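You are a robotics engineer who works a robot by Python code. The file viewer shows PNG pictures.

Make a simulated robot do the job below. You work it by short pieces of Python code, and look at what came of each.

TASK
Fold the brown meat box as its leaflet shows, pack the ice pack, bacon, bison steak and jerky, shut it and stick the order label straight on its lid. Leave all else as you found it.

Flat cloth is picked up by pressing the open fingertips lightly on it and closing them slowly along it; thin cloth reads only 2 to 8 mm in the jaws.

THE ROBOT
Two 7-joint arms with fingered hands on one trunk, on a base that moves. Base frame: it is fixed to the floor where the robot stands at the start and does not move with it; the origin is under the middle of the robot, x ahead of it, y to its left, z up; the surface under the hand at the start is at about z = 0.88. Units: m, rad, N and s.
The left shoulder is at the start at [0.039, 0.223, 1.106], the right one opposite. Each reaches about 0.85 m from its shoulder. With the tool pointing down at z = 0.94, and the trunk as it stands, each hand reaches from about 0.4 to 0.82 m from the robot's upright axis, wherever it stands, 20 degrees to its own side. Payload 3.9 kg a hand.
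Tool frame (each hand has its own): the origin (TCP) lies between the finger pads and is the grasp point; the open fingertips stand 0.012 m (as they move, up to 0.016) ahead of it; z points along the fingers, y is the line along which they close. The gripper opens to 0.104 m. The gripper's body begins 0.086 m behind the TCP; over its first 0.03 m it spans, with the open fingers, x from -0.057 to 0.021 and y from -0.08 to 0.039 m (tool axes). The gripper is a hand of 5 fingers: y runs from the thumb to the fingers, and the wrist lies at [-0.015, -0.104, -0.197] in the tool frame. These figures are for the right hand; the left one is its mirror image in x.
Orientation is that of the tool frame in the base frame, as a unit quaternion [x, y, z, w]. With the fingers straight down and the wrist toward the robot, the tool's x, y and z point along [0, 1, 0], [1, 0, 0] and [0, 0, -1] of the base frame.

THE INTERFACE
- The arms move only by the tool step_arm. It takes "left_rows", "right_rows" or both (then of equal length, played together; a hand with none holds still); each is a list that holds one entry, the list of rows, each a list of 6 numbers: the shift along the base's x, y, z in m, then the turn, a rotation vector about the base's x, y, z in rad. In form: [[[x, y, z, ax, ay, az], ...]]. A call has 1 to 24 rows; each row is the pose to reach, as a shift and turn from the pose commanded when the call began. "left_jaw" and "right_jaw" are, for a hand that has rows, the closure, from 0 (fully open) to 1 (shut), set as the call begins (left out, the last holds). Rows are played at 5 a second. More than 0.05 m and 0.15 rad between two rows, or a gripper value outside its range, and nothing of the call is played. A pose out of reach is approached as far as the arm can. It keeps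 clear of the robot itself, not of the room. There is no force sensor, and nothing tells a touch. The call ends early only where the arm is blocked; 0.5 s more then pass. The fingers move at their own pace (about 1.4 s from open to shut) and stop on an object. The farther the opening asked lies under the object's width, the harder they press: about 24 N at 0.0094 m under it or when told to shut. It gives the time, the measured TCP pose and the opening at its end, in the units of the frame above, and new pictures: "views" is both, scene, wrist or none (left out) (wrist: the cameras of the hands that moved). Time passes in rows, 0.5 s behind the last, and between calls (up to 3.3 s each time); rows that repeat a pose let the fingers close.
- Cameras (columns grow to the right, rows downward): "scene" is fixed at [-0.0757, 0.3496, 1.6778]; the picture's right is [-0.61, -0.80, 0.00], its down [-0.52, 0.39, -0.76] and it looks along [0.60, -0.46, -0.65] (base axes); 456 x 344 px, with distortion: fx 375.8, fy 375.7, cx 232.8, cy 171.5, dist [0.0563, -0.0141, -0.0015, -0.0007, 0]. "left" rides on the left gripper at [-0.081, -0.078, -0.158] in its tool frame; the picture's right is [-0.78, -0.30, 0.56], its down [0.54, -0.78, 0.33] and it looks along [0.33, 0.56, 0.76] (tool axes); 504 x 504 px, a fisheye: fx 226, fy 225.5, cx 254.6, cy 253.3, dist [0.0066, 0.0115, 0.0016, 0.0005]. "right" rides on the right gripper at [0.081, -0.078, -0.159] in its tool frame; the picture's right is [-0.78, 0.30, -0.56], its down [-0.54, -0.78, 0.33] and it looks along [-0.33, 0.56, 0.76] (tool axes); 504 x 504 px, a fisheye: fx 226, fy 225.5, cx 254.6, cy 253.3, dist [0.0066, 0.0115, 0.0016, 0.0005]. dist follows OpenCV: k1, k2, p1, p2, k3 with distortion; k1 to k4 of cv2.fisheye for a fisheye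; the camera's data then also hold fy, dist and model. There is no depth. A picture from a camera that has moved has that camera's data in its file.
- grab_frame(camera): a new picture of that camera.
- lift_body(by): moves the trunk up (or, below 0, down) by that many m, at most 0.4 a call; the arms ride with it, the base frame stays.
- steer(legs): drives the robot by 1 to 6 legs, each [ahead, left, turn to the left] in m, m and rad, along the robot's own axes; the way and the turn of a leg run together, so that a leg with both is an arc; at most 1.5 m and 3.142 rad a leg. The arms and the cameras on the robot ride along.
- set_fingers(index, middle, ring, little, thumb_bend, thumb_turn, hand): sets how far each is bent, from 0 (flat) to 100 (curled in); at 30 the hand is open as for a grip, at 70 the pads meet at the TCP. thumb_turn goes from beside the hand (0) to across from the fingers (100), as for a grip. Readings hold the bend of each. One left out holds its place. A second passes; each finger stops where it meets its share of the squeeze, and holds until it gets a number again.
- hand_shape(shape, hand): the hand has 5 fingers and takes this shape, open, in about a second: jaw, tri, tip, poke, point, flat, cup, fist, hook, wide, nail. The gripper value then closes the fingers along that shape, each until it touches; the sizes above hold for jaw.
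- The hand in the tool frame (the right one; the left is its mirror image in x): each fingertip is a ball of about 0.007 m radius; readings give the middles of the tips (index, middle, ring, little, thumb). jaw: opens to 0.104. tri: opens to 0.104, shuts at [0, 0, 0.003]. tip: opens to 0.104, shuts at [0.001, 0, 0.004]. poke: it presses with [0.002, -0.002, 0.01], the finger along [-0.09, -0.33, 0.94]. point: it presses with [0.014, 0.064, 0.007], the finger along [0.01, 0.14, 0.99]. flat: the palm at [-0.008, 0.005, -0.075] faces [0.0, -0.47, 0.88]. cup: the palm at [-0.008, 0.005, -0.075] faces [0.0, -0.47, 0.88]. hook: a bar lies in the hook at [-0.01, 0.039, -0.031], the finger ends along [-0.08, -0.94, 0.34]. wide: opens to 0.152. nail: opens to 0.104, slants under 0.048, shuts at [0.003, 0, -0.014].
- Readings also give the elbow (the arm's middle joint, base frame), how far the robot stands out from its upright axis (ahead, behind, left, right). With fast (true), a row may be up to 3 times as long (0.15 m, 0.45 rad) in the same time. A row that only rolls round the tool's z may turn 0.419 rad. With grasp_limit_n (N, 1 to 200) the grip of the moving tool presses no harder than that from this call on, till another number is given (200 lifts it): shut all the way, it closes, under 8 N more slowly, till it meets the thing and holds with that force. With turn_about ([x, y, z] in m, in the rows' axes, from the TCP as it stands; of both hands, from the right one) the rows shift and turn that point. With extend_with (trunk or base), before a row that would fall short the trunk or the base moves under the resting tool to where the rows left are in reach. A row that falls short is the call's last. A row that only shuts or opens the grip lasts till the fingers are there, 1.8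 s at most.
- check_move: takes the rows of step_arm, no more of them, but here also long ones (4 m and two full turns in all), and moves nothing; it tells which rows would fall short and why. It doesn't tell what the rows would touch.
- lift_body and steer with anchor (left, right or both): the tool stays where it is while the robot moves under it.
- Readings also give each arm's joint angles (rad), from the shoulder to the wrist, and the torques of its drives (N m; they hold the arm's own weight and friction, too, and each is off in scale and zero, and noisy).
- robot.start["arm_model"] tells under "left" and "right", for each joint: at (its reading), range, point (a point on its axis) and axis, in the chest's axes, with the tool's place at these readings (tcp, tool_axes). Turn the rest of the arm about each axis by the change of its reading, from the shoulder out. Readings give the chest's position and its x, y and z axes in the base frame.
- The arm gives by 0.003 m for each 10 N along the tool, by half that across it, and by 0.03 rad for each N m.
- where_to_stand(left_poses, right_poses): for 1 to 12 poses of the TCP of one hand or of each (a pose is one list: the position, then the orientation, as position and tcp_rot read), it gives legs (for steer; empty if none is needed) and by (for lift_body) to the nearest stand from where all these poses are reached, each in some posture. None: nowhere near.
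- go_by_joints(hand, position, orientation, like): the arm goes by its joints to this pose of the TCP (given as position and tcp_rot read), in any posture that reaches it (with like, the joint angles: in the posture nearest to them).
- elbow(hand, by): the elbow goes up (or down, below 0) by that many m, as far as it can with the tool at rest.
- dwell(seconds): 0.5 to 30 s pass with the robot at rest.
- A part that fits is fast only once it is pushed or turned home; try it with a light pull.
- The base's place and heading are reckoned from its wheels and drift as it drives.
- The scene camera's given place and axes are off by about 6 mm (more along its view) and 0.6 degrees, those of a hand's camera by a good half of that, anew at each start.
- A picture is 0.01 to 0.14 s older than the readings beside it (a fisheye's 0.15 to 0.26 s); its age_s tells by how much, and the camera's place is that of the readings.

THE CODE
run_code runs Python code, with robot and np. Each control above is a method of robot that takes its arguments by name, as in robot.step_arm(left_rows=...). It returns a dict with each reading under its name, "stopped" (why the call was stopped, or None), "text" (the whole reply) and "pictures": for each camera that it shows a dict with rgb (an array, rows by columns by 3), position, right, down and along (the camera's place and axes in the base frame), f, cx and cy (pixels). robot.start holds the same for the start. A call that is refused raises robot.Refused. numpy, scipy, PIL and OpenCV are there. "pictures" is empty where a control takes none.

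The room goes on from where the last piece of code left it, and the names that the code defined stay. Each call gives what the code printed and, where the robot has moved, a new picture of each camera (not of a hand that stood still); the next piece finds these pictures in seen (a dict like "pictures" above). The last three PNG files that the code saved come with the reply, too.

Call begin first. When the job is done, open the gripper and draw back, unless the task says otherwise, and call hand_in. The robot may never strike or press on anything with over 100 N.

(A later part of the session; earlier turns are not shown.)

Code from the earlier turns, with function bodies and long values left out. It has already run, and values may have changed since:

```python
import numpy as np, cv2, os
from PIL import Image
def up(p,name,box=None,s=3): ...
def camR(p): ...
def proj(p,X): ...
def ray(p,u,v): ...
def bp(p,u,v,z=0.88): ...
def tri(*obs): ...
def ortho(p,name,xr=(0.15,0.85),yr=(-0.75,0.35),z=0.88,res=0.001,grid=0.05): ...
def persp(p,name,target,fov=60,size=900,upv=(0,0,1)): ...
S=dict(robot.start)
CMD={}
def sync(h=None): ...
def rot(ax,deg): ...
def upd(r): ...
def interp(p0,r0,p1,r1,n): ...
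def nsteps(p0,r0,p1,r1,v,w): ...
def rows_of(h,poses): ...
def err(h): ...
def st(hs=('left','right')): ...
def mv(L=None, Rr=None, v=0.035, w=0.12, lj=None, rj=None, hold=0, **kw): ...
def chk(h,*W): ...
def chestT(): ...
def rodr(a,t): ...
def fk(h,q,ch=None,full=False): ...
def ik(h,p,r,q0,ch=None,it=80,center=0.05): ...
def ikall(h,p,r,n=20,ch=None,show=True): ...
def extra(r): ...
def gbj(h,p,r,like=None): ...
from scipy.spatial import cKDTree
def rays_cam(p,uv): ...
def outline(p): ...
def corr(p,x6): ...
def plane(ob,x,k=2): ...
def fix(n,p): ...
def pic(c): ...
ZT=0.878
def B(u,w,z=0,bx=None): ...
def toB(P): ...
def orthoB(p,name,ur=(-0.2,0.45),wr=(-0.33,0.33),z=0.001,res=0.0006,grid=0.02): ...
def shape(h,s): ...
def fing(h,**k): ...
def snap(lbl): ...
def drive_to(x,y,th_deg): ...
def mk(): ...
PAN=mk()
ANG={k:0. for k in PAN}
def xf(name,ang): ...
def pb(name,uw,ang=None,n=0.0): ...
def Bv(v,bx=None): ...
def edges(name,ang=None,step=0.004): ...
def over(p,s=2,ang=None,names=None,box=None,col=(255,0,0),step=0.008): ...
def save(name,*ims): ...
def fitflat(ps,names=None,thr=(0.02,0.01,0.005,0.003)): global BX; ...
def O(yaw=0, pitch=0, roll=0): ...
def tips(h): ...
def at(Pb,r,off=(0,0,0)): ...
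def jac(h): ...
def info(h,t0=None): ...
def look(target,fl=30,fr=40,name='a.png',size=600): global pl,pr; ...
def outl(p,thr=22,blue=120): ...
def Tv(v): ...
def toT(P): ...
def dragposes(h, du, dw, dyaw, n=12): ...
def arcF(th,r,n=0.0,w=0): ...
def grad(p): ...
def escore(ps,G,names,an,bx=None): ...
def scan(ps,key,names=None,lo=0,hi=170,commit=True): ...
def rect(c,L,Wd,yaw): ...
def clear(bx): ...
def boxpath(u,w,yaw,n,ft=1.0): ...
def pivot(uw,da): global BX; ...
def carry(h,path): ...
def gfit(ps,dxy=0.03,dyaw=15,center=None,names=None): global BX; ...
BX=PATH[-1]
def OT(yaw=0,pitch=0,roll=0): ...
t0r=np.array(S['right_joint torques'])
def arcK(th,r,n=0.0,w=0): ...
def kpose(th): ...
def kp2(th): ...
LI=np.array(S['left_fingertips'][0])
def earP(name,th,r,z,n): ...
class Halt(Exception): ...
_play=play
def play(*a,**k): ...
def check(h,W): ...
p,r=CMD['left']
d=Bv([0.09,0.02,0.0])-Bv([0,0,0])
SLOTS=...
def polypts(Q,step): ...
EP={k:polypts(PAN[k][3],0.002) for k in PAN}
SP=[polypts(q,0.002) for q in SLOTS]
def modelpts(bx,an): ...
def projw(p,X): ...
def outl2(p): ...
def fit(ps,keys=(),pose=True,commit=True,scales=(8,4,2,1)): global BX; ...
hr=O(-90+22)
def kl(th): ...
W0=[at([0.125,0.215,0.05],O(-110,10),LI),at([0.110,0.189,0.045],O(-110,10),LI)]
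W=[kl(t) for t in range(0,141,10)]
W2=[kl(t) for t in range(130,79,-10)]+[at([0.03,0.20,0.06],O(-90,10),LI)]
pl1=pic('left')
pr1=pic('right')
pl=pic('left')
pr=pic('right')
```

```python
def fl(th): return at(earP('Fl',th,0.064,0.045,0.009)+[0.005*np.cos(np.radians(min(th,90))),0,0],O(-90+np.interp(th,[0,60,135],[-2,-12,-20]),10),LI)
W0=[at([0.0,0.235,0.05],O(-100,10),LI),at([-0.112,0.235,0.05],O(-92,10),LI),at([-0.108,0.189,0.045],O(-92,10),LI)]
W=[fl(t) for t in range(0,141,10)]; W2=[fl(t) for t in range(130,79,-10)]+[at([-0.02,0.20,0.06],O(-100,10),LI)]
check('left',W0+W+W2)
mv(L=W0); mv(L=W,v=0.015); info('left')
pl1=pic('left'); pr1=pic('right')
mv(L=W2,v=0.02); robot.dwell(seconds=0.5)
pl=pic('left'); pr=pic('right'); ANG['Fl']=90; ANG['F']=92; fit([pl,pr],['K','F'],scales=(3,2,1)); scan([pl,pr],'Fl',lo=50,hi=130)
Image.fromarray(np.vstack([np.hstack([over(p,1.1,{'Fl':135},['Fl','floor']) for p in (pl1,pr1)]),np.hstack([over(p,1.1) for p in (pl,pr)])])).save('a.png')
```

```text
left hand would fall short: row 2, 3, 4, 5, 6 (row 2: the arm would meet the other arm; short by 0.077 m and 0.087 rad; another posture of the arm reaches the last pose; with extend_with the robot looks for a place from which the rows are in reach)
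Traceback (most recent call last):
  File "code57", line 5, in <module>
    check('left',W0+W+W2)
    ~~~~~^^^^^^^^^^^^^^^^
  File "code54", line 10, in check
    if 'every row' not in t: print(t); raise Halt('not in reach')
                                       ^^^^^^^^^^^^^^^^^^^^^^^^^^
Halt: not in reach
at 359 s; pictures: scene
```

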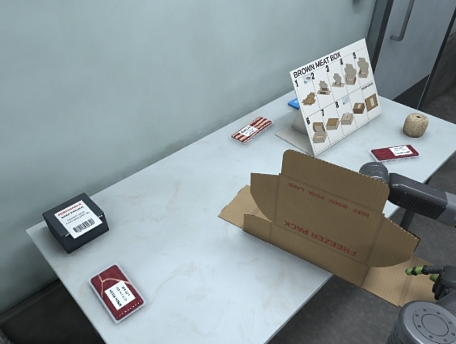

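```python
mv(L=[at([0.03,0.27,0.07],O(-95,10),LI),(Tv([-0.20,0.22,0.12]),OT(-40,5))])
mv(Rr=(CMD['right'][0]+[0,0,0.11],None),v=0.025)
mv(Rr=at([-0.13,0.12,0.15],OT(35)))
shape('right','point'); upd(robot.dwell(seconds=0.5)); RI=np.array(S['right_fingertips'][0]); print(S['right_fingertips'])
pl=pic('left'); pr=pic('right'); fit([pl,pr],['K','F'],scales=(3,2,1))
r0=OT(40)
W0=[at([-0.115,0.262,0.06],r0,RI),at([-0.108,0.262,-0.008],r0,RI)]
C=Bv([0.02,-0.08,0]); P1=Bv([-0.093,0.262,-0.008])
W=[(C+rot('z',-a).apply(P1-C)-r0.apply(RI),r0) for a in np.linspace(0,50,16)]
check('right',W0+W)
mv(Rr=W0,v=0.03); mv(Rr=W,v=0.02)
pivot((0.02,-0.08),-50)
pl=pic('left'); pr=pic('right'); save('a.png',over(pl,1.3),over(pr,1.3))
```

```text
STOPPED: None ['left hand out of reach, approached as far as the arm can: row 8 (row 8: joint 4 at its end (1 is at the shoulder); short by 0.011 m and 0.035 rad)']
Traceback (most recent call last):
  File "code58", line 2, in <module>
    mv(L=[at([0.03,0.27,0.07],O(-95,10),LI),(Tv([-0.20,0.22,0.12]),OT(-40,5))])
    ~~^^^^^^^^^^^^^^^^^^^^^^^^^^^^^^^^^^^^^^^^^^^^^^^^^^^^^^^^^^^^^^^^^^^^^^^^^
  File "code3", line 66, in mv
    return play(P.get('left'),P.get('right'),lj,rj,**kw)
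  File "code54", line 5, in play
    if not _play(*a,**k): raise Halt('move stopped')
                          ^^^^^^^^^^^^^^^^^^^^^^^^^^
Halt: move stopped
at 363 s; pictures: scene, left
```

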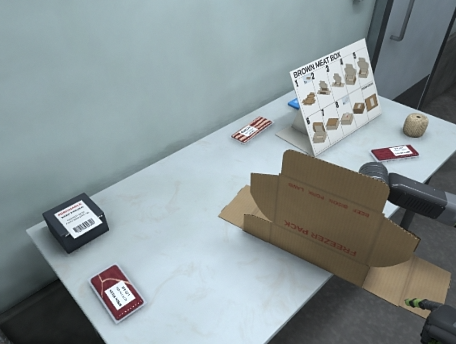

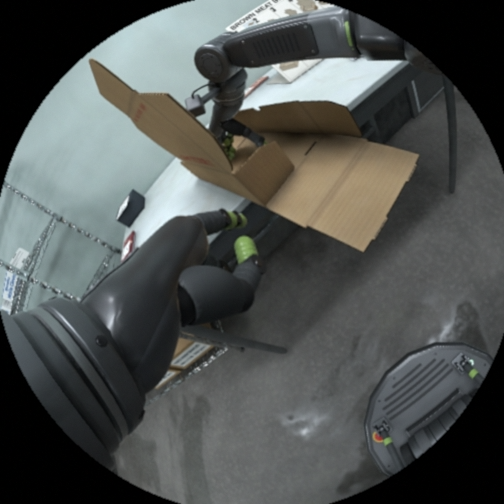

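```python
info('left'); print(toT(S['left_position']))
Wl=[(Tv([-0.19,0.08,0.03]),OT(-35,0)),(Tv([-0.12,0.27,0.08]),OT(-45,0))]
check('left',Wl); mv(L=Wl)
mv(Rr=(CMD['right'][0]+[0,0,0.11],None),v=0.025)
mv(Rr=at([-0.13,0.12,0.15],OT(35)))
shape('right','point'); upd(robot.dwell(seconds=0.5)); RI=np.array(S['right_fingertips'][0]); print(S['right_fingertips'])
pl=pic('left'); pr=pic('right'); fit([pl,pr],['K','F'],scales=(3,2,1))
r0=OT(45)
W0=[at([-0.115,0.262,0.06],r0,RI),at([-0.108,0.262,-0.008],r0,RI)]
C=Bv([0.02,-0.08,0]); P1=Bv([-0.093,0.262,-0.008])
W=[(C+rot('z',-a).apply(P1-C)-r0.apply(RI),r0) for a in np.linspace(0,50,16)]
check('right',W0+W)
mv(Rr=W0,v=0.03); mv(Rr=W,v=0.02)
pivot((0.02,-0.08),-50)
pl=pic('left'); pr=pic('right'); save('a.png',over(pl,1.3),over(pr,1.3))
```

```text
l tcp [180.9 281.5  75.8] err [0. 0. 0.] tips [[135.7, 218.8, 93.7], [195.4, 291.3, 132.4], [152.8, 265.6, 107.9]]
[-0.24455638  0.02388044  0.0758    ]
[[0.0138, 0.0616, 0.0001], [-0.01, -0.0076, -0.0571], [-0.0249, -0.0088, -0.062], [-0.0374, -0.01, -0.0665], [0.0175, 0.031, -0.0271]]
fit [  0.292   -0.2451 110.0928] {'K': 90.0, 'F': 102.3} n 990 rms 0.52
at 385 s; pictures: scene, right, left, a.png
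```

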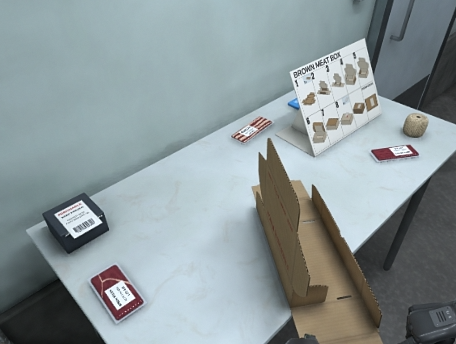

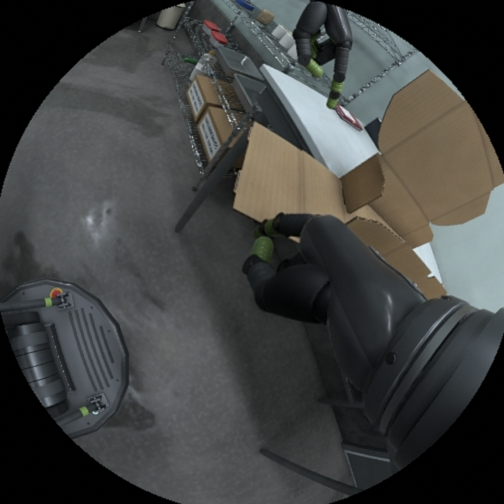

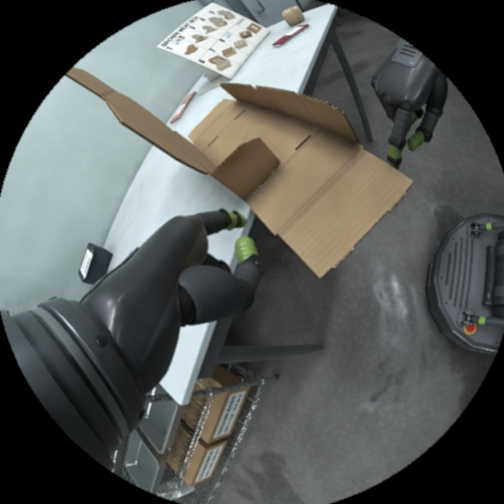

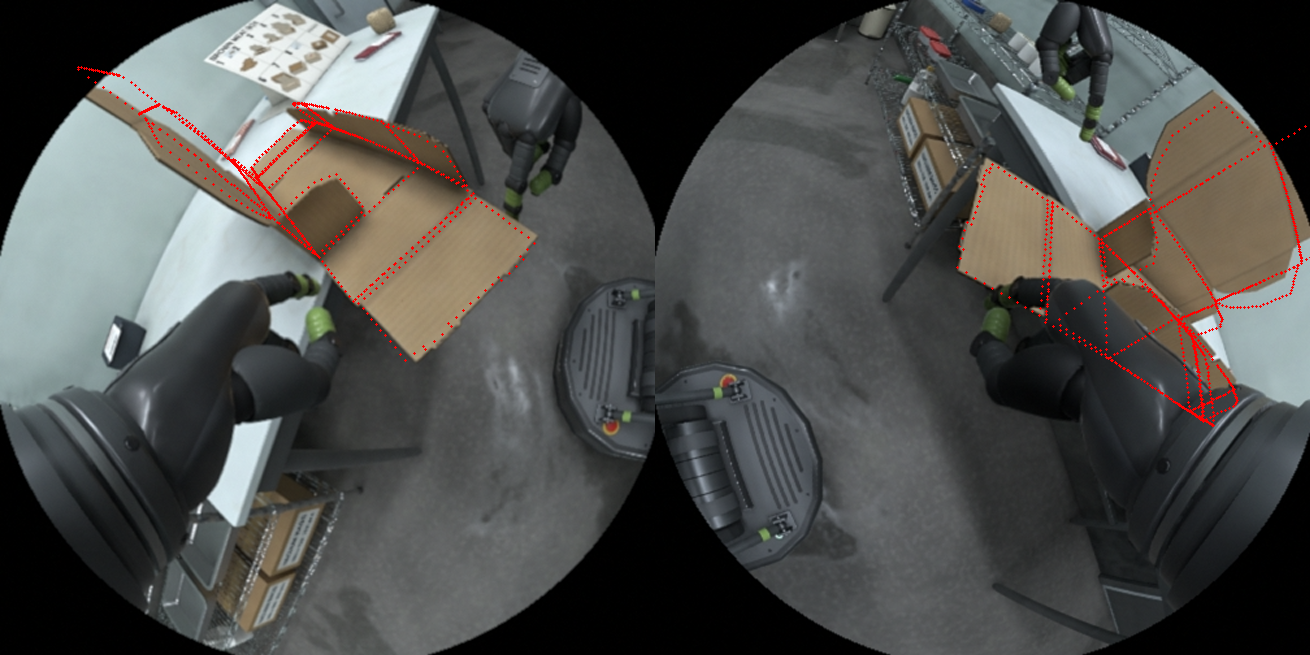

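```python
fit([pl,pr],['K','F','D'],scales=(6,3,2,1)); print(toT([BX[0],BX[1],ZT]))
p,r=CMD['right']; mv(Rr=[(p+Bv([-0.02,0,0])-Bv([0,0,0]),r),at([-0.14,0.22,0.14],OT(40),RI),at([-0.06,-0.02,0.15],O(-35))],v=0.035)
shape('right','jaw'); hr=O(-38)
mv(Rr=[at([-0.002,-0.035,0.12],hr),at([-0.002,-0.035,0.035],hr)],v=0.025)
pl=pic('left'); pr=pic('right'); fit([pl,pr],['K','F'],scales=(3,2,1))
t0r=np.array(S['right_joint torques']); mv(Rr=at([-0.002,-0.035,0.000],hr),v=0.012); info('right',t0r)
def fl(th): return at(earP('Fl',th,0.064,0.045,0.009)+[0.006*np.cos(np.radians(min(th,90))),0,0],O(-90+np.interp(th,[0,60,135],[0,-10,-20]),10),LI)
W0=[at([0.0,0.25,0.07],O(-100,10),LI),at([-0.112,0.235,0.055],O(-90,10),LI),at([-0.108,0.189,0.045],O(-90,10),LI)]
W=[fl(t) for t in range(0,141,10)]; W2=[fl(t) for t in range(130,79,-10)]+[at([-0.02,0.21,0.06],O(-100,10),LI)]
check('left',W0+W+W2)
mv(L=W0); mv(L=W,v=0.015); info('left')
pl1=pic('left'); pr1=pic('right')
mv(L=W2,v=0.02); robot.dwell(seconds=0.5)
pl=pic('left'); pr=pic('right'); ANG['Fl']=90; ANG['F']=92; fit([pl,pr],['K','F'],scales=(3,2,1)); scan([pl,pr],'Fl',lo=50,hi=130)
Image.fromarray(np.vstack([np.hstack([over(p,1.1,{'Fl':135},['Fl','floor']) for p in (pl1,pr1)]),np.hstack([over(p,1.1) for p in (pl,pr)])])).save('a.png')
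```

```text
fit [ 0.2828 -0.1634 63.7879] {'K': 88.4, 'F': 98.9, 'D': 0.1} n 813 rms 0.54
[ 0.07155358 -0.00122732  0.        ]
fit [ 0.2795 -0.1659 62.6338] {'K': 88.0, 'F': 96.9} n 1031 rms 0.69
r tcp [ -0.3 -33.2  14.6] err [-0.8  2.4 14.6] tips [[50.5, -63.4, 12.8], [40.8, -78.5, 13.6], [-48.8, 1.5, 11.2]] dT [-10.1   1.   -5.3  -4.4   0.7  -1.6  -0. ]
left hand would fall short: row 2 (row 2: joint 4 at its end (1 is at the shoulder); short by 0.054 m and 0.07 rad; another posture of the arm reaches the last pose; with extend_with the robot looks for a place from which the rows are in reach)
Traceback (most recent call last):
  File "code60", line 11, in <module>
    check('left',W0+W+W2)
    ~~~~~^^^^^^^^^^^^^^^^
  File "code54", line 10, in check
    if 'every row' not in t: print(t); raise Halt('not in reach')
                                       ^^^^^^^^^^^^^^^^^^^^^^^^^^
Halt: not in reach
at 395 s; pictures: scene, right
```

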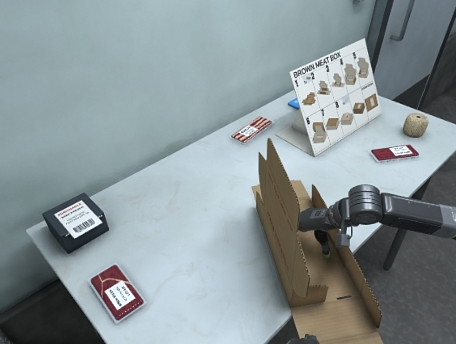

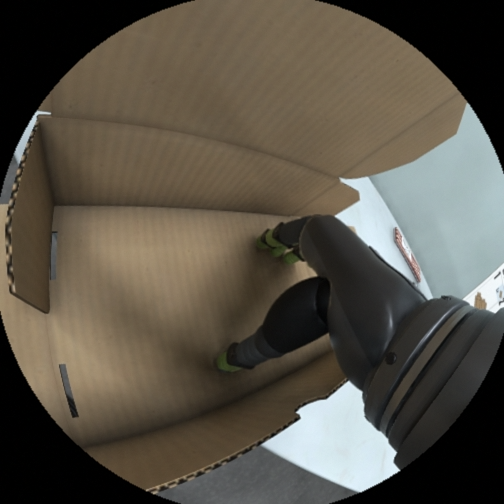

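```python
def fl(th): return at(earP('Fl',th,0.064,0.047,0.009)+[0.006*np.cos(np.radians(min(th,90))),0,0],O(-90+np.interp(th,[0,60,135],[0,-10,-20]),np.interp(th,[0,90],[-16,0])),LI)
W0=[at([0.0,0.25,0.07],O(-100,-10),LI),at([-0.112,0.230,0.055],O(-90,-16),LI),at([-0.108,0.189,0.047],O(-90,-16),LI)]
W=[fl(t) for t in range(0,141,10)]; W2=[fl(t) for t in range(130,79,-10)]+[at([-0.02,0.21,0.06],O(-100,0),LI)]
check('left',W0+W+W2)
mv(L=W0); mv(L=W,v=0.015); info('left')
pl1=pic('left'); pr1=pic('right')
mv(L=W2,v=0.02); robot.dwell(seconds=0.5)
pl=pic('left'); pr=pic('right'); ANG['Fl']=90; ANG['F']=92; fit([pl,pr],['K','F'],scales=(3,2,1)); scan([pl,pr],'Fl',lo=50,hi=130)
Image.fromarray(np.vstack([np.hstack([over(p,1.1,{'Fl':135},['Fl','floor']) for p in (pl1,pr1)]),np.hstack([over(p,1.1) for p in (pl,pr)])])).save('a.png')
```

```text
l tcp [ -2.8 159.5  34.8] err [-1.7  1.1 -1. ] tips [[-41.1, 92.4, 40.3], [7.8, 162.7, 93.0], [-30.8, 137.0, 62.7]]
fit [ 0.28   -0.1651 63.2025] {'K': 88.2, 'F': 91.4} n 884 rms 0.63
Fl [(np.float64(91.0), np.float64(71.5)), (np.float64(67.0), np.float64(49.7)), (np.float64(113.0), np.float64(31.1))]
at 406 s; pictures: scene, right, left, a.png
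```

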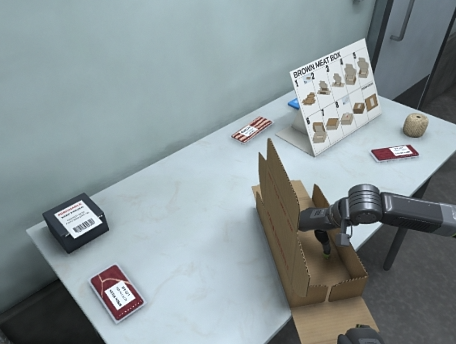

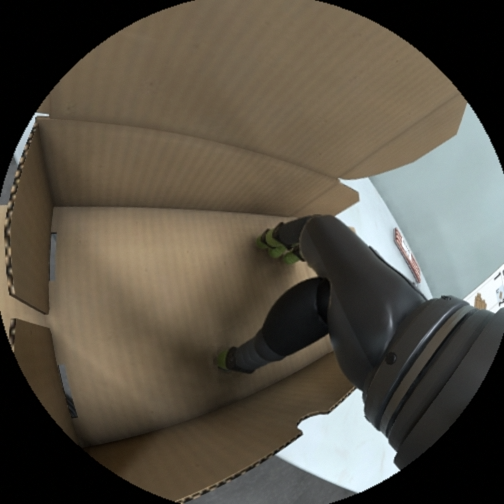

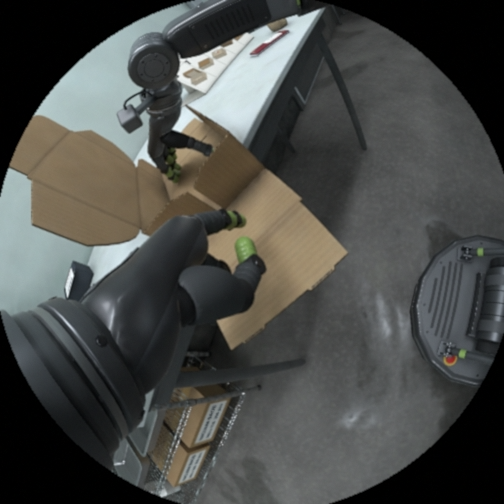

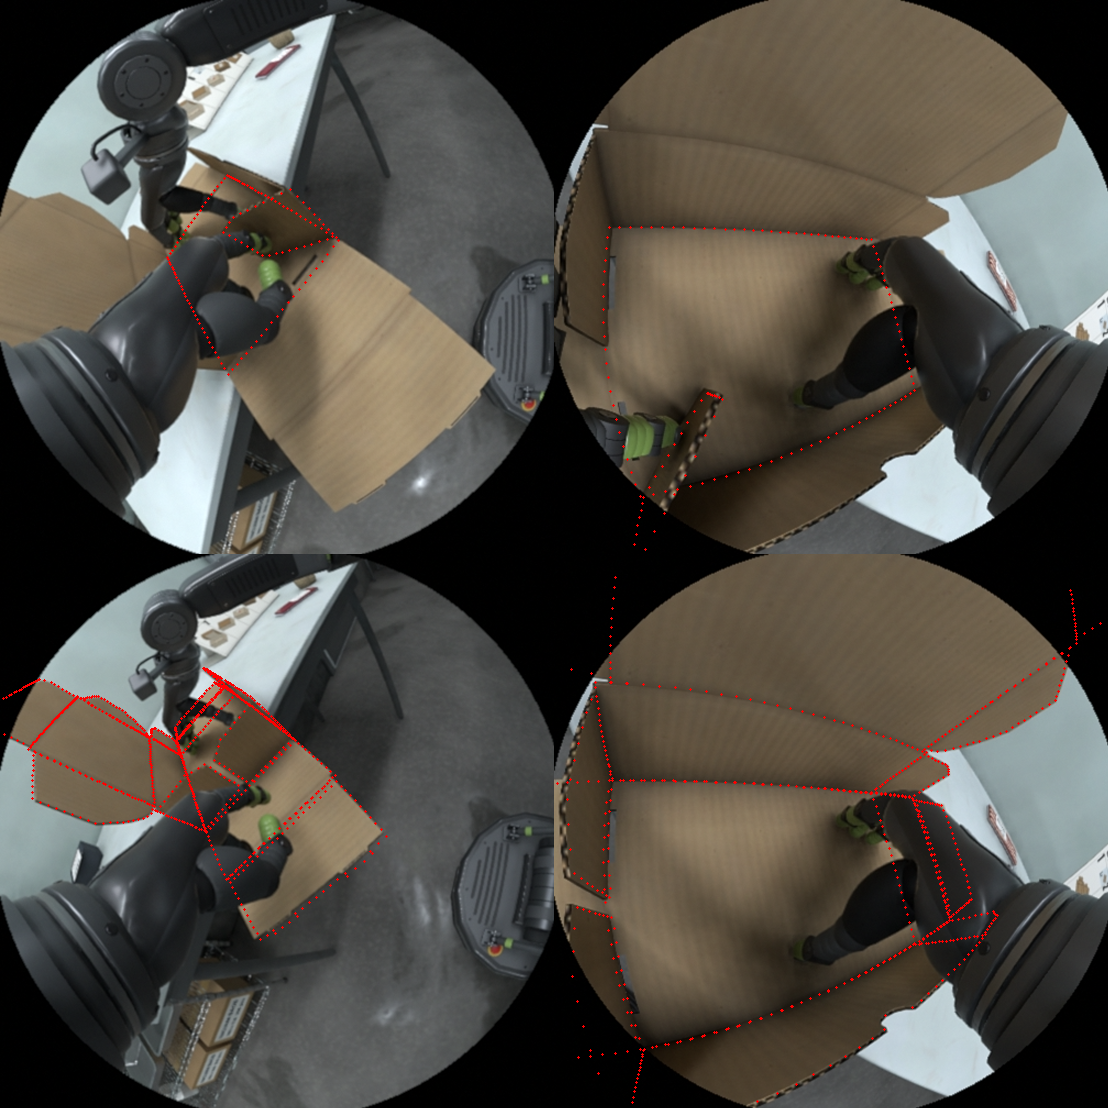

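```python
Wl=[at([-0.01,0.27,0.08],O(-100,-5),LI),(Tv([-0.10,0.33,0.12]),OT(-55,0))]
check('left',Wl); mv(L=Wl)
mv(Rr=(CMD['right'][0]+[0,0,0.105],None),v=0.025)
gr=O(4,0)
mv(Rr=at([-0.085,-0.045,0.125],gr),rj=0.5,hold=2); mv(Rr=at([-0.087,-0.045,0.055],gr),v=0.02); mv(Rr=(None,None),rj=1,hold=4)
pl=pic('left'); pr=pic('right'); fit([pl,pr],['K','F'],scales=(6,3,2,1))
PATH=boxpath(0.078,-0.03,-57,30,1.0)
print([clear(b) for b in PATH[::7]])
W=carry('right',PATH); check('right',W)
play(Rr=W); BX=PATH[-1]; st()
pl=pic('left'); pr=pic('right'); gfit([pl,pr],0.015,10); fit([pl,pr],['K','F'],scales=(3,2,1)); print(toT([BX[0],BX[1],ZT])); save('a.png',over(pl,1.3),over(pr,1.3))
```

```text
fit [ 0.2928 -0.1681 55.7664] {'K': 87.6, 'F': 94.2} n 1076 rms 0.61
[{'steak': 0.283, 'leaflet': 0.109, 'bacon': 0.19, 'printer': 0.424, 'jerky': 0.236}, {'steak': 0.207, 'leaflet': 0.105, 'bacon': 0.264, 'printer': 0.416, 'jerky': 0.171}, {'steak': 0.112, 'leaflet': 0.171, 'bacon': 0.363, 'printer': 0.329, 'jerky': 0.166}, {'steak': 0.119, 'leaflet': 0.265, 'bacon': 0.393, 'printer': 0.241, 'jerky': 0.213}, {'steak': 0.152, 'leaflet': 0.301, 'bacon': 0.34, 'printer': 0.245, 'jerky': 0.313}]
left [0.077, 0.1468, 0.9963] err [ 1.1 -0.2 -1.7] [ 0.4  0.  -0.1] open 0.0355 q [2.0, 1.23, -1.86, 1.63, 2.07, -1.09, -0.67] el [-0.2799, 0.292, 1.1797]
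right [0.203, -0.1529, 0.9331] err [-1.7  0.1  0.1] [-0.3  0.4  0.1] open 0.0 q [1.47, -0.08, -1.32, 1.11, 0.66, -1.92, 1.78] el [0.0014, -0.3828, 1.0903]
fit [  0.2935  -0.1768 -42.5141] {} n 959 rms 0.54
fit [  0.2933  -0.1767 -42.547 ] {'K': 87.0, 'F': 98.9} n 961 rms 0.54
[ 0.08057452 -0.01562039  0.        ]
at 426 s; pictures: scene, right, left, a.png
```

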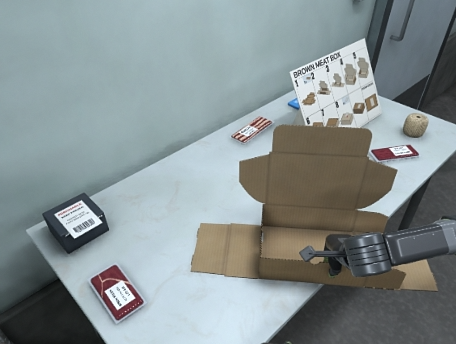

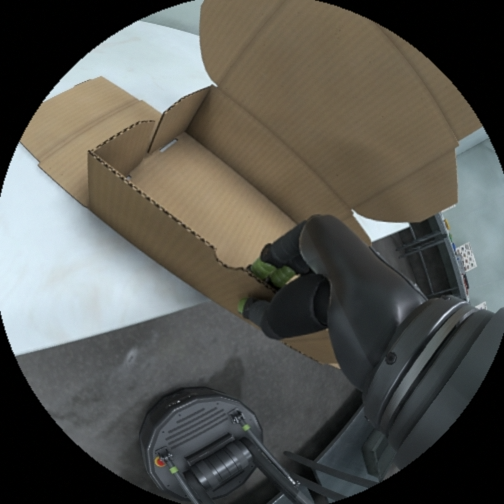

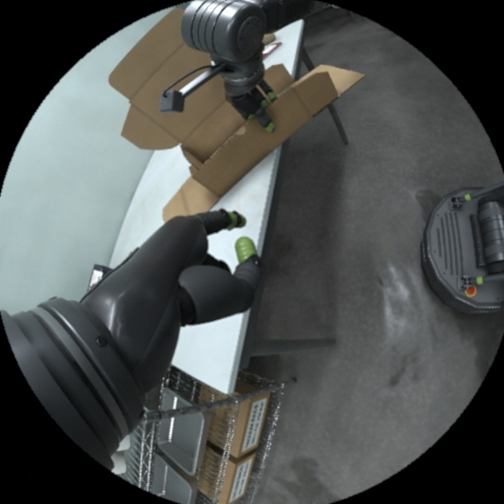

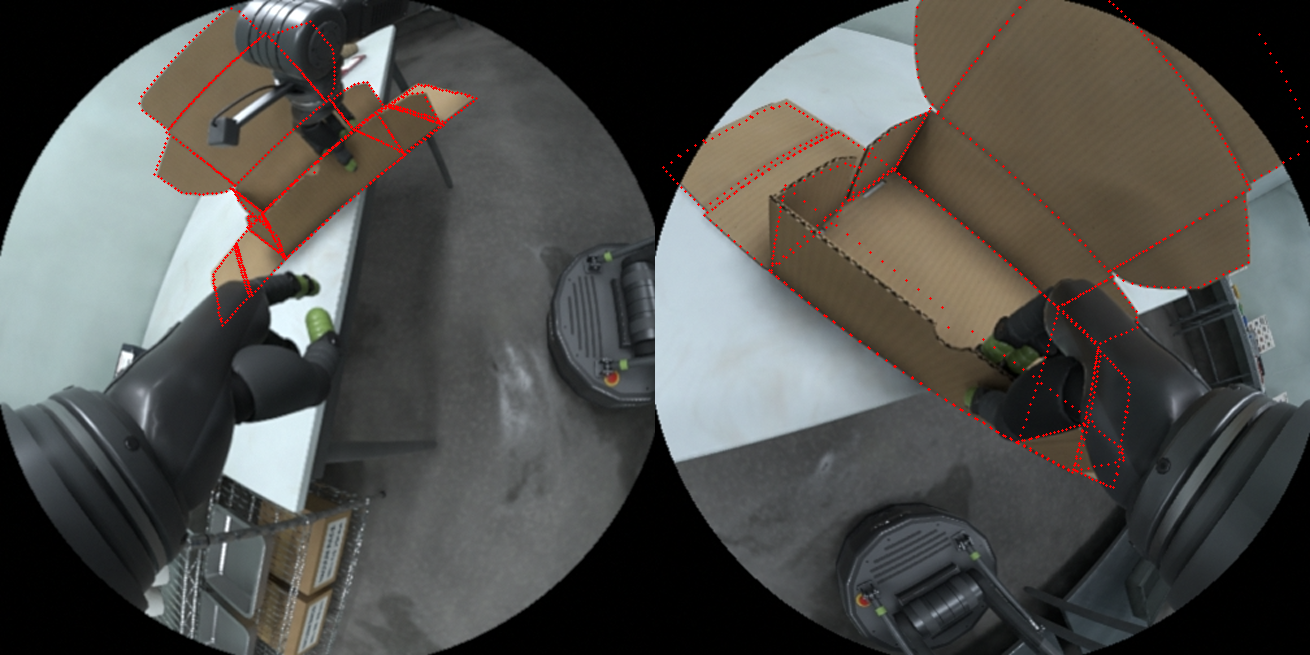

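```python
ANG['F']=91
PATH=boxpath(0.078,-0.02,-58,4,1.0); W=carry('right',PATH); check('right',W); play(Rr=W); BX=PATH[-1]
mv(Rr=(None,None),rj=0.5,hold=4); mv(Rr=(CMD['right'][0]+[0,0,0.075],None),v=0.02)
Wr=[at([-0.10,-0.15,0.14],OT(-10)),at([-0.04,-0.30,0.11],OT(35))]; check('right',Wr); mv(Rr=Wr)
shape('left','jaw'); shape('right','point'); fing('right',index=12); upd(robot.dwell(seconds=0.5)); RI=np.array(S['right_fingertips'][0]); print(RI)
hl=O(38); Wl=[at([-0.06,0.05,0.14],hl),at([-0.002,0.035,0.12],hl)]; check('left',Wl); mv(L=Wl)
pl=pic('left'); pr=pic('right'); fit([pl,pr],['K'],scales=(6,3,2,1)); print(toT([BX[0],BX[1],ZT])); hl=O(38)
mv(L=at([-0.002,0.035,0.035],hl),v=0.025)
t0l=np.array(S['left_joint torques']); mv(L=at([-0.002,0.035,0.000],hl),v=0.012); info('left',t0l)
pl=pic('left'); pr=pic('right'); fit([pl,pr],['K'],scales=(3,2,1)); save('a.png',over(pl,1.3),over(pr,1.3))
```

```text
[ 0.009   0.0803 -0.0091]
fit [  0.2828  -0.1975 -62.1648] {'K': 86.9} n 902 rms 0.56
[ 0.06784716 -0.035165    0.        ]
l tcp [ 2.3 34.3 13.8] err [ 1.4 -4.1 13.8] tips [[52.0, 64.9, 12.4], [40.8, 77.8, 12.8], [-45.4, -3.8, 10.9]] dT [-14.2  -1.1  -5.9   2.6   0.   -2.1  -0. ]
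fit [  0.2862  -0.2009 -62.4209] {'K': 87.1} n 791 rms 0.73
at 445 s; pictures: scene, right, left, a.png
```

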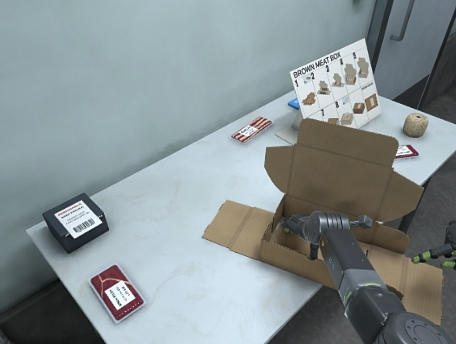

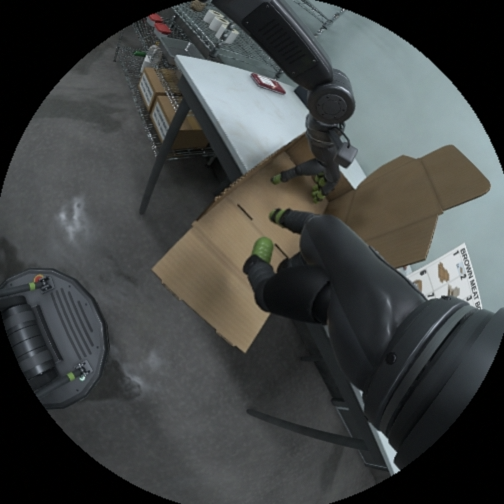

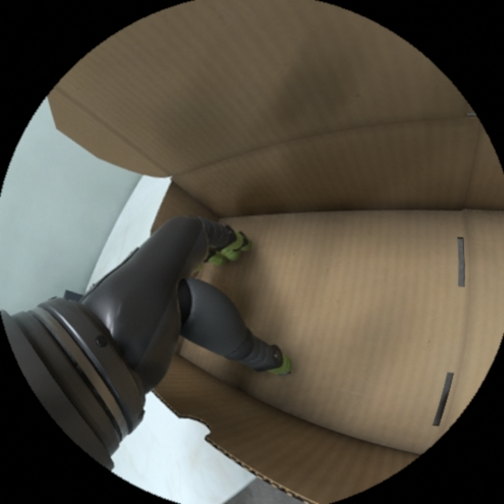

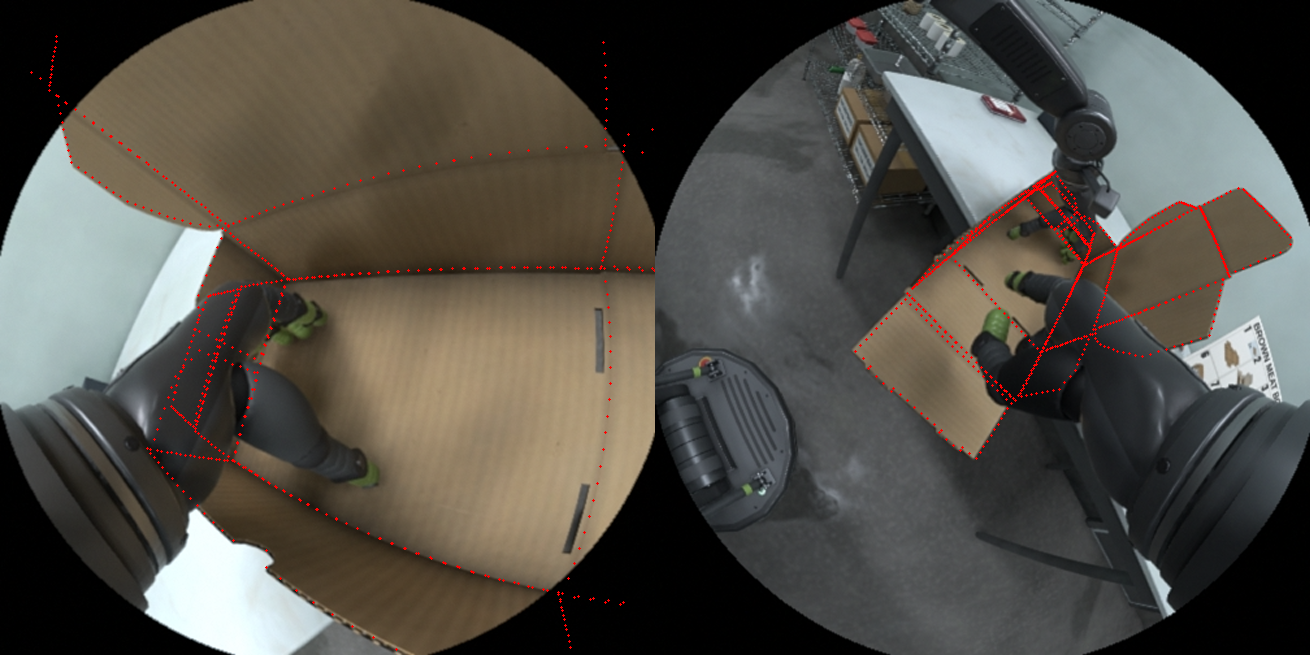

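```python
fit([pr],['K'],scales=(3,2,1))
def kr(th): return at(earP('Kr',th,0.064,0.045,0.009),O(90-np.interp(th,[0,60,135],[-20,-5,12]),np.interp(th,[0,90],[0,8])),RI)
W0=[at([0.06,-0.25,0.08],O(105,0),RI),at([0.118,-0.235,0.055],O(110,0),RI),at([0.110,-0.189,0.045],O(110,0),RI)]
W=[kr(t) for t in range(0,141,10)]; W2=[kr(t) for t in range(130,79,-10)]+[at([0.03,-0.21,0.06],O(92,0),RI)]
check('right',W0+W+W2)
mv(Rr=W0); mv(Rr=W,v=0.015); info('right'); pl1=pic('left')
mv(Rr=W2,v=0.02); robot.dwell(seconds=0.5)
pl=pic('left'); pr=pic('right'); ANG['Kr']=90; fit([pr],['K'],scales=(3,2,1)); scan([pl,pr],'Kr',lo=50,hi=130)
save('a.png',over(pl1,1,{'Kr':135}),over(pl,1),over(pr,1))
def fr(th): return at(earP('Fr',th,0.064,0.047,0.009),O(90-np.interp(th,[0,60,135],[-5,-12,-22]),np.interp(th,[0,90],[-16,0])),RI)
W0=[at([0.0,-0.25,0.07],O(100,-10),RI),at([-0.114,-0.230,0.055],O(95,-16),RI),at([-0.111,-0.189,0.047],O(95,-16),RI)]
W=[fr(t) for t in range(0,141,10)]; W2=[fr(t) for t in range(130,79,-10)]+[at([-0.02,-0.21,0.06],O(100,0),RI)]
check('right',W0+W+W2)
mv(Rr=W0); mv(Rr=W,v=0.015); info('right'); pl1=pic('left')
mv(Rr=W2,v=0.02); robot.dwell(seconds=0.5)
pl=pic('left'); pr=pic('right'); ANG['Fr']=90; fit([pr],['K'],scales=(3,2,1)); scan([pl,pr],'Fr',lo=50,hi=130)
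save('b.png',over(pl1,1,{'Fr':135}),over(pl,1),over(pr,1))
```

```text
fit [  0.2836  -0.2006 -62.7709] {'K': 86.9} n 385 rms 0.48
r tcp [  31.9 -161.6   25.2] err [-1.3 -0.5  0.4] tips [[25.7, -64.7, 69.8], [38.6, -178.6, 81.5], [19.3, -131.8, 55.8]]
fit [  0.2825  -0.1995 -62.6817] {'K': 80.7} n 447 rms 0.48
Kr [(np.float64(96.0), np.float64(82.1)), (np.float64(111.0), np.float64(66.3)), (np.float64(82.0), np.float64(43.4))]
r tcp [  -1.1 -154.8   38.6] err [-1.7 -0.8  0.7] tips [[-68.9, -75.1, 78.9], [11.3, -158.4, 96.4], [-29.7, -134.0, 65.6]]
fit [  0.2829  -0.1977 -62.3481] {'K': 80.3} n 334 rms 0.46
Fr [(np.float64(99.0), np.float64(34.4)), (np.float64(113.0), np.float64(28.8)), (np.float64(87.0), np.float64(25.2))]
at 466 s; pictures: scene, right, a.png, b.png
```

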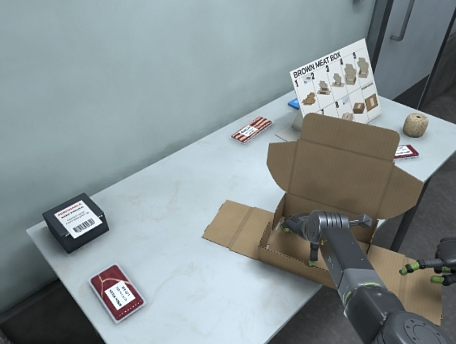

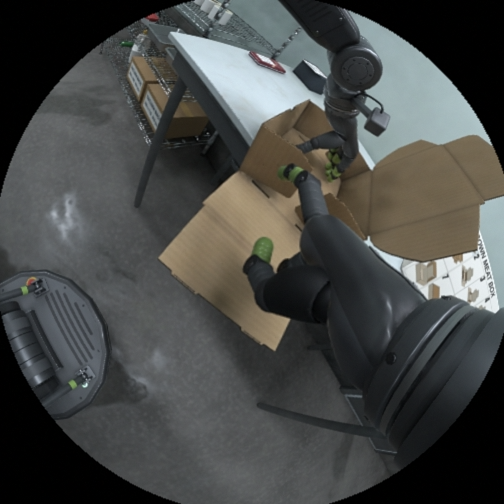

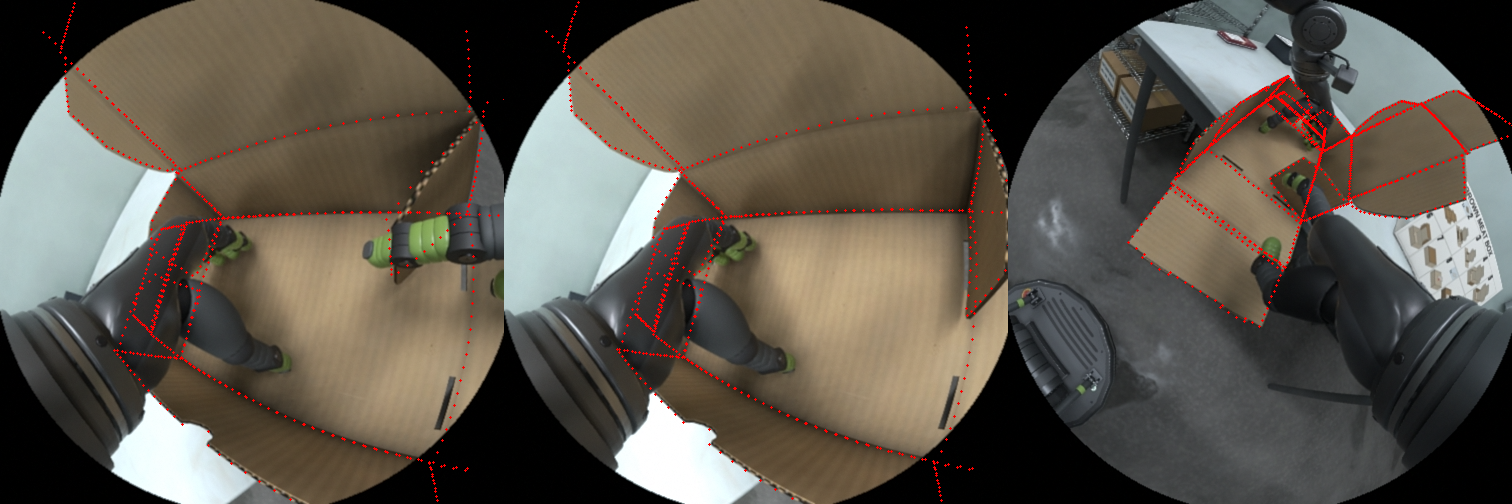

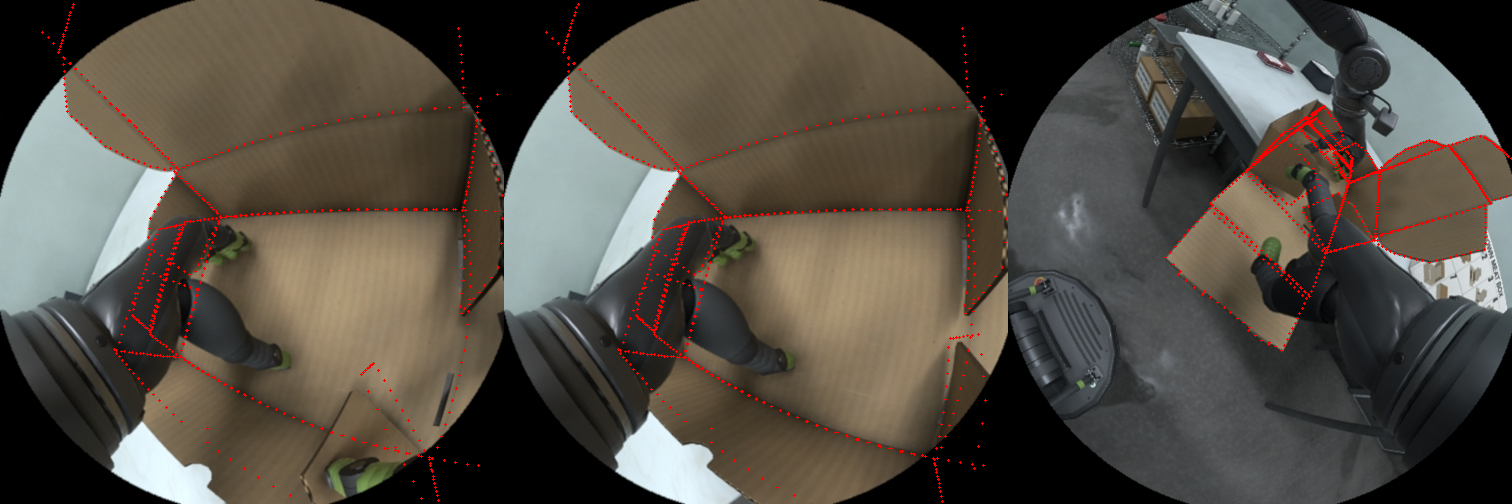

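```python
print(S['right_fingertips'],S['right_bend'])
mv(Rr=at([-0.02,-0.27,0.08],O(95,-5),RI),v=0.02); upd(robot.dwell(seconds=1)); print(S['right_fingertips'],S['right_bend'])
pl=pic('left'); pr=pic('right'); ANG['F']=70; ANG['Fr']=92
fit([pl,pr],['K','F'],scales=(8,4,2,1)); scan([pl,pr],'Fr',lo=50,hi=130); scan([pl,pr],'Kr',lo=50,hi=130)
save('a.png',over(pl,1.6),over(pr,1.6))
```

```text
[[0.0334, 0.1021, -0.0465], [-0.0099, -0.0072, -0.0579], [-0.0243, -0.0097, -0.0638], [-0.0368, -0.0099, -0.0659], [0.0184, 0.0306, -0.0265]] [0.0, 100.0, 100.0, 100.0, 98.0, 87.0]
STOPPED: None ['right hand out of reach, approached as far as the arm can: row 4 (row 4: joint 4 at its end (1 is at the shoulder); short by 0.019 m and 0.035 rad)']
Traceback (most recent call last):
  File "code65", line 3, in <module>
    mv(Rr=at([-0.02,-0.27,0.08],O(95,-5),RI),v=0.02); upd(robot.dwell(seconds=1)); print(S['right_fingertips'],S['right_bend'])
    ~~^^^^^^^^^^^^^^^^^^^^^^^^^^^^^^^^^^^^^^^^^^^^^^
  File "code3", line 66, in mv
    return play(P.get('left'),P.get('right'),lj,rj,**kw)
  File "code54", line 5, in play
    if not _play(*a,**k): raise Halt('move stopped')
                          ^^^^^^^^^^^^^^^^^^^^^^^^^^
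Halt: move stopped
at 469 s; pictures: scene, right
```

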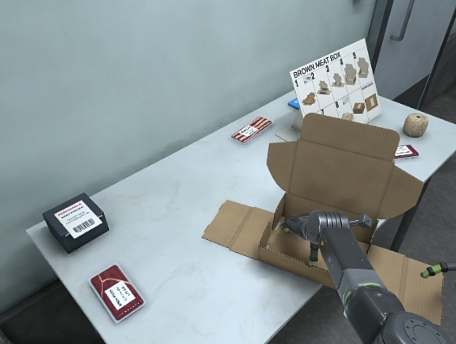

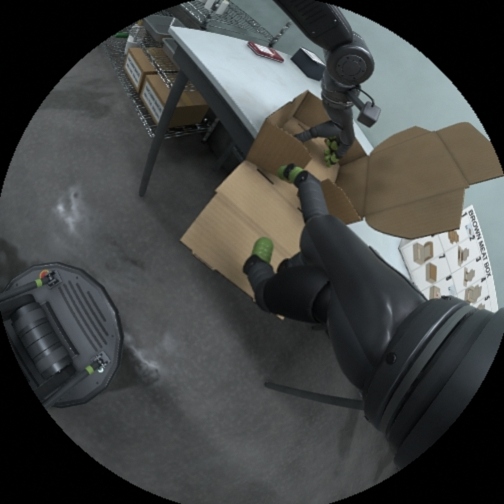

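```python
info('right'); shape('right','jaw'); upd(robot.dwell(seconds=1)); print(S['right_fingertips'],S['right_bend'])
pl=pic('left'); pr=pic('right'); ANG['F']=70; ANG['Fr']=92
fit([pl,pr],['K','F'],scales=(8,4,2,1)); scan([pl,pr],'Fr',lo=50,hi=130); scan([pl,pr],'Kr',lo=50,hi=130)
save('a.png',over(pl,1.6),over(pr,1.6))
```

```text
r tcp [  -3.6 -333.9   70.9] err [0. 0. 0.] tips [[-48.6, -233.3, 110.4], [6.5, -336.1, 129.2], [-25.5, -303.9, 95.3]]
[[0.0069, 0.0569, 0.0031], [-0.0108, 0.0592, 0.0039], [-0.0269, 0.0589, -0.0006], [-0.0424, 0.056, -0.0192], [-0.0006, -0.0587, 0.0019]] [31.0, 30.0, 30.0, 31.0, 34.0, 97.0]
fit [  0.2841  -0.1965 -62.2015] {'K': 80.1, 'F': 82.1} n 721 rms 0.62
Fr [(np.float64(99.0), np.float64(53.9)), (np.float64(75.0), np.float64(40.2)), (np.float64(87.0), np.float64(32.5))]
Kr [(np.float64(96.0), np.float64(83.2)), (np.float64(109.0), np.float64(62.5)), (np.float64(124.0), np.float64(45.7))]
at 473 s; pictures: scene, right, a.png
```

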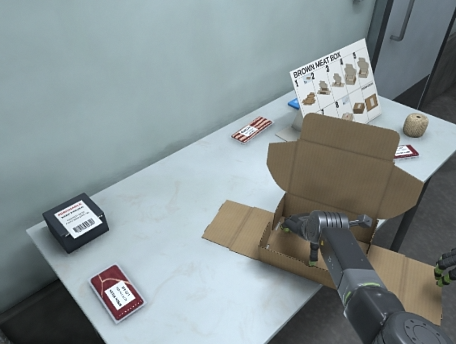

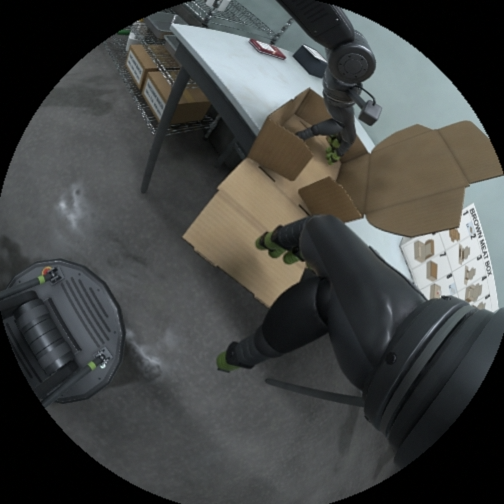

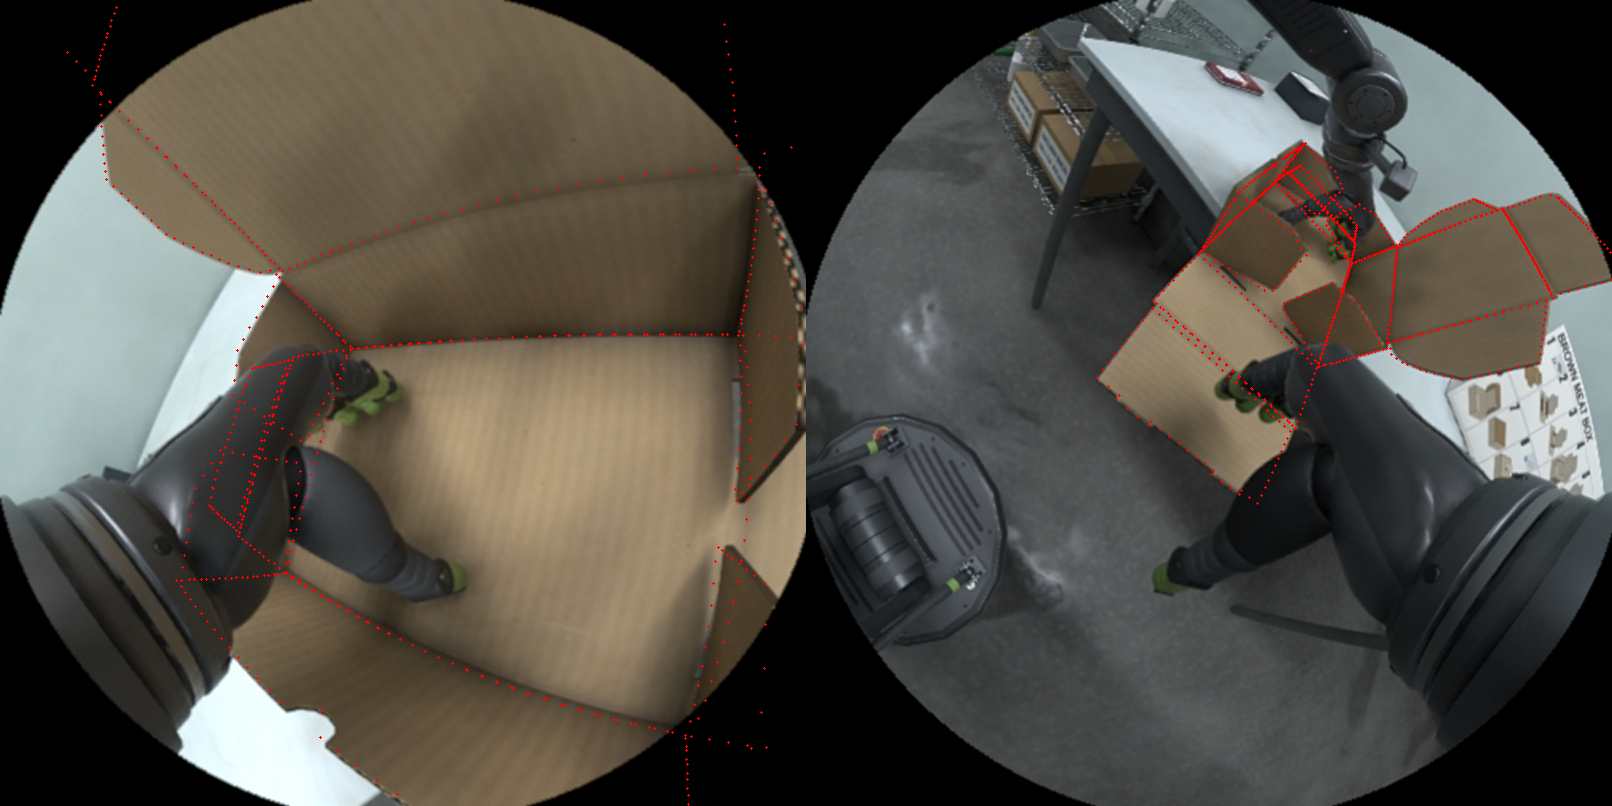

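```python
mv(L=(CMD['left'][0]+[0,0,0.03],None),v=0.02)
hl=O(12); Wl=[at([0.008,0.045,0.035],hl)]; check('left',Wl); mv(L=Wl,lj=0.2,v=0.02,hold=1)
pl=pic('left'); pr=pic('right'); fit([pl,pr],['K','F'],scales=(3,2,1)); hl=O(12)
mv(L=at([0.008,0.045,-0.003],hl),v=0.012); info('left',t0l)
def Fc(phi,r=0.045):
    t=np.radians(phi); fold=np.array([0.1275-0.007*np.sin(t/2),0.0855+0.007*np.cos(t/2)])
    return fold+r*np.array([-np.sin(t),np.cos(t)])+0.009*np.array([np.cos(t),np.sin(t)])
TS=np.array([0.138,0.041])
def sidepose(sw,tcp,pitch,u=-0.008): return at([u,sw*tcp[0],tcp[1]],O(-90*sw,pitch),(0,0,0.003))
def roll(sw,phi):
    F=Fc(phi); d=F-TS; return sidepose(sw,(F+TS)/2,np.degrees(np.arctan2(d[1],-d[0]))), 1-(np.linalg.norm(d)-0.014)/0.104
def raise_(sw,al):
    F45=Fc(45); c=np.array([0.1275,0.001]); v=F45-c; a1=np.degrees(np.arctan2(v[1],v[0])); rad=np.interp(al,[0,a1],[0.142,np.linalg.norm(v)])
    F=c+rad*np.array([np.cos(np.radians(al)),np.sin(np.radians(al))]); ph=np.interp(al,[0,50,a1],[95,85,67]); h=np.linalg.norm(F45-TS)/2
    return sidepose(sw,F-h*np.array([-np.cos(np.radians(ph)),np.sin(np.radians(ph))]),ph),a1
a1=raise_(-1,0)[1]; print(a1,[round(roll(-1,p)[1],2) for p in (45,90,135,180)])
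Wa=[sidepose(-1,(0.36,0.06),45),sidepose(-1,(0.345,-0.075),95),raise_(-1,-10)[0]]
Wb=[raise_(-1,a)[0] for a in np.linspace(-5,a1,16)]; Wc=[roll(-1,p)[0] for p in (70,90,110,130,150,165,180)]
print(robot.check_move(right_rows=rows_of('right',Wa+Wb[::2]+Wc))['text']); st()
```

```text
left hand would fall short: row 1 (row 1: the arm is stretched; short by 0.003 m and 0.052 rad; the last pose is in reach with the trunk moved by -0.05 m; with extend_with the robot looks for a place from which the rows are in reach)
Traceback (most recent call last):
  File "code67", line 3, in <module>
    hl=O(12); Wl=[at([0.008,0.045,0.035],hl)]; check('left',Wl); mv(L=Wl,lj=0.2,v=0.02,hold=1)
                                               ~~~~~^^^^^^^^^^^
  File "code54", line 10, in check
    if 'every row' not in t: print(t); raise Halt('not in reach')
                                       ^^^^^^^^^^^^^^^^^^^^^^^^^^
Halt: not in reach
at 477 s; pictures: scene, left
```

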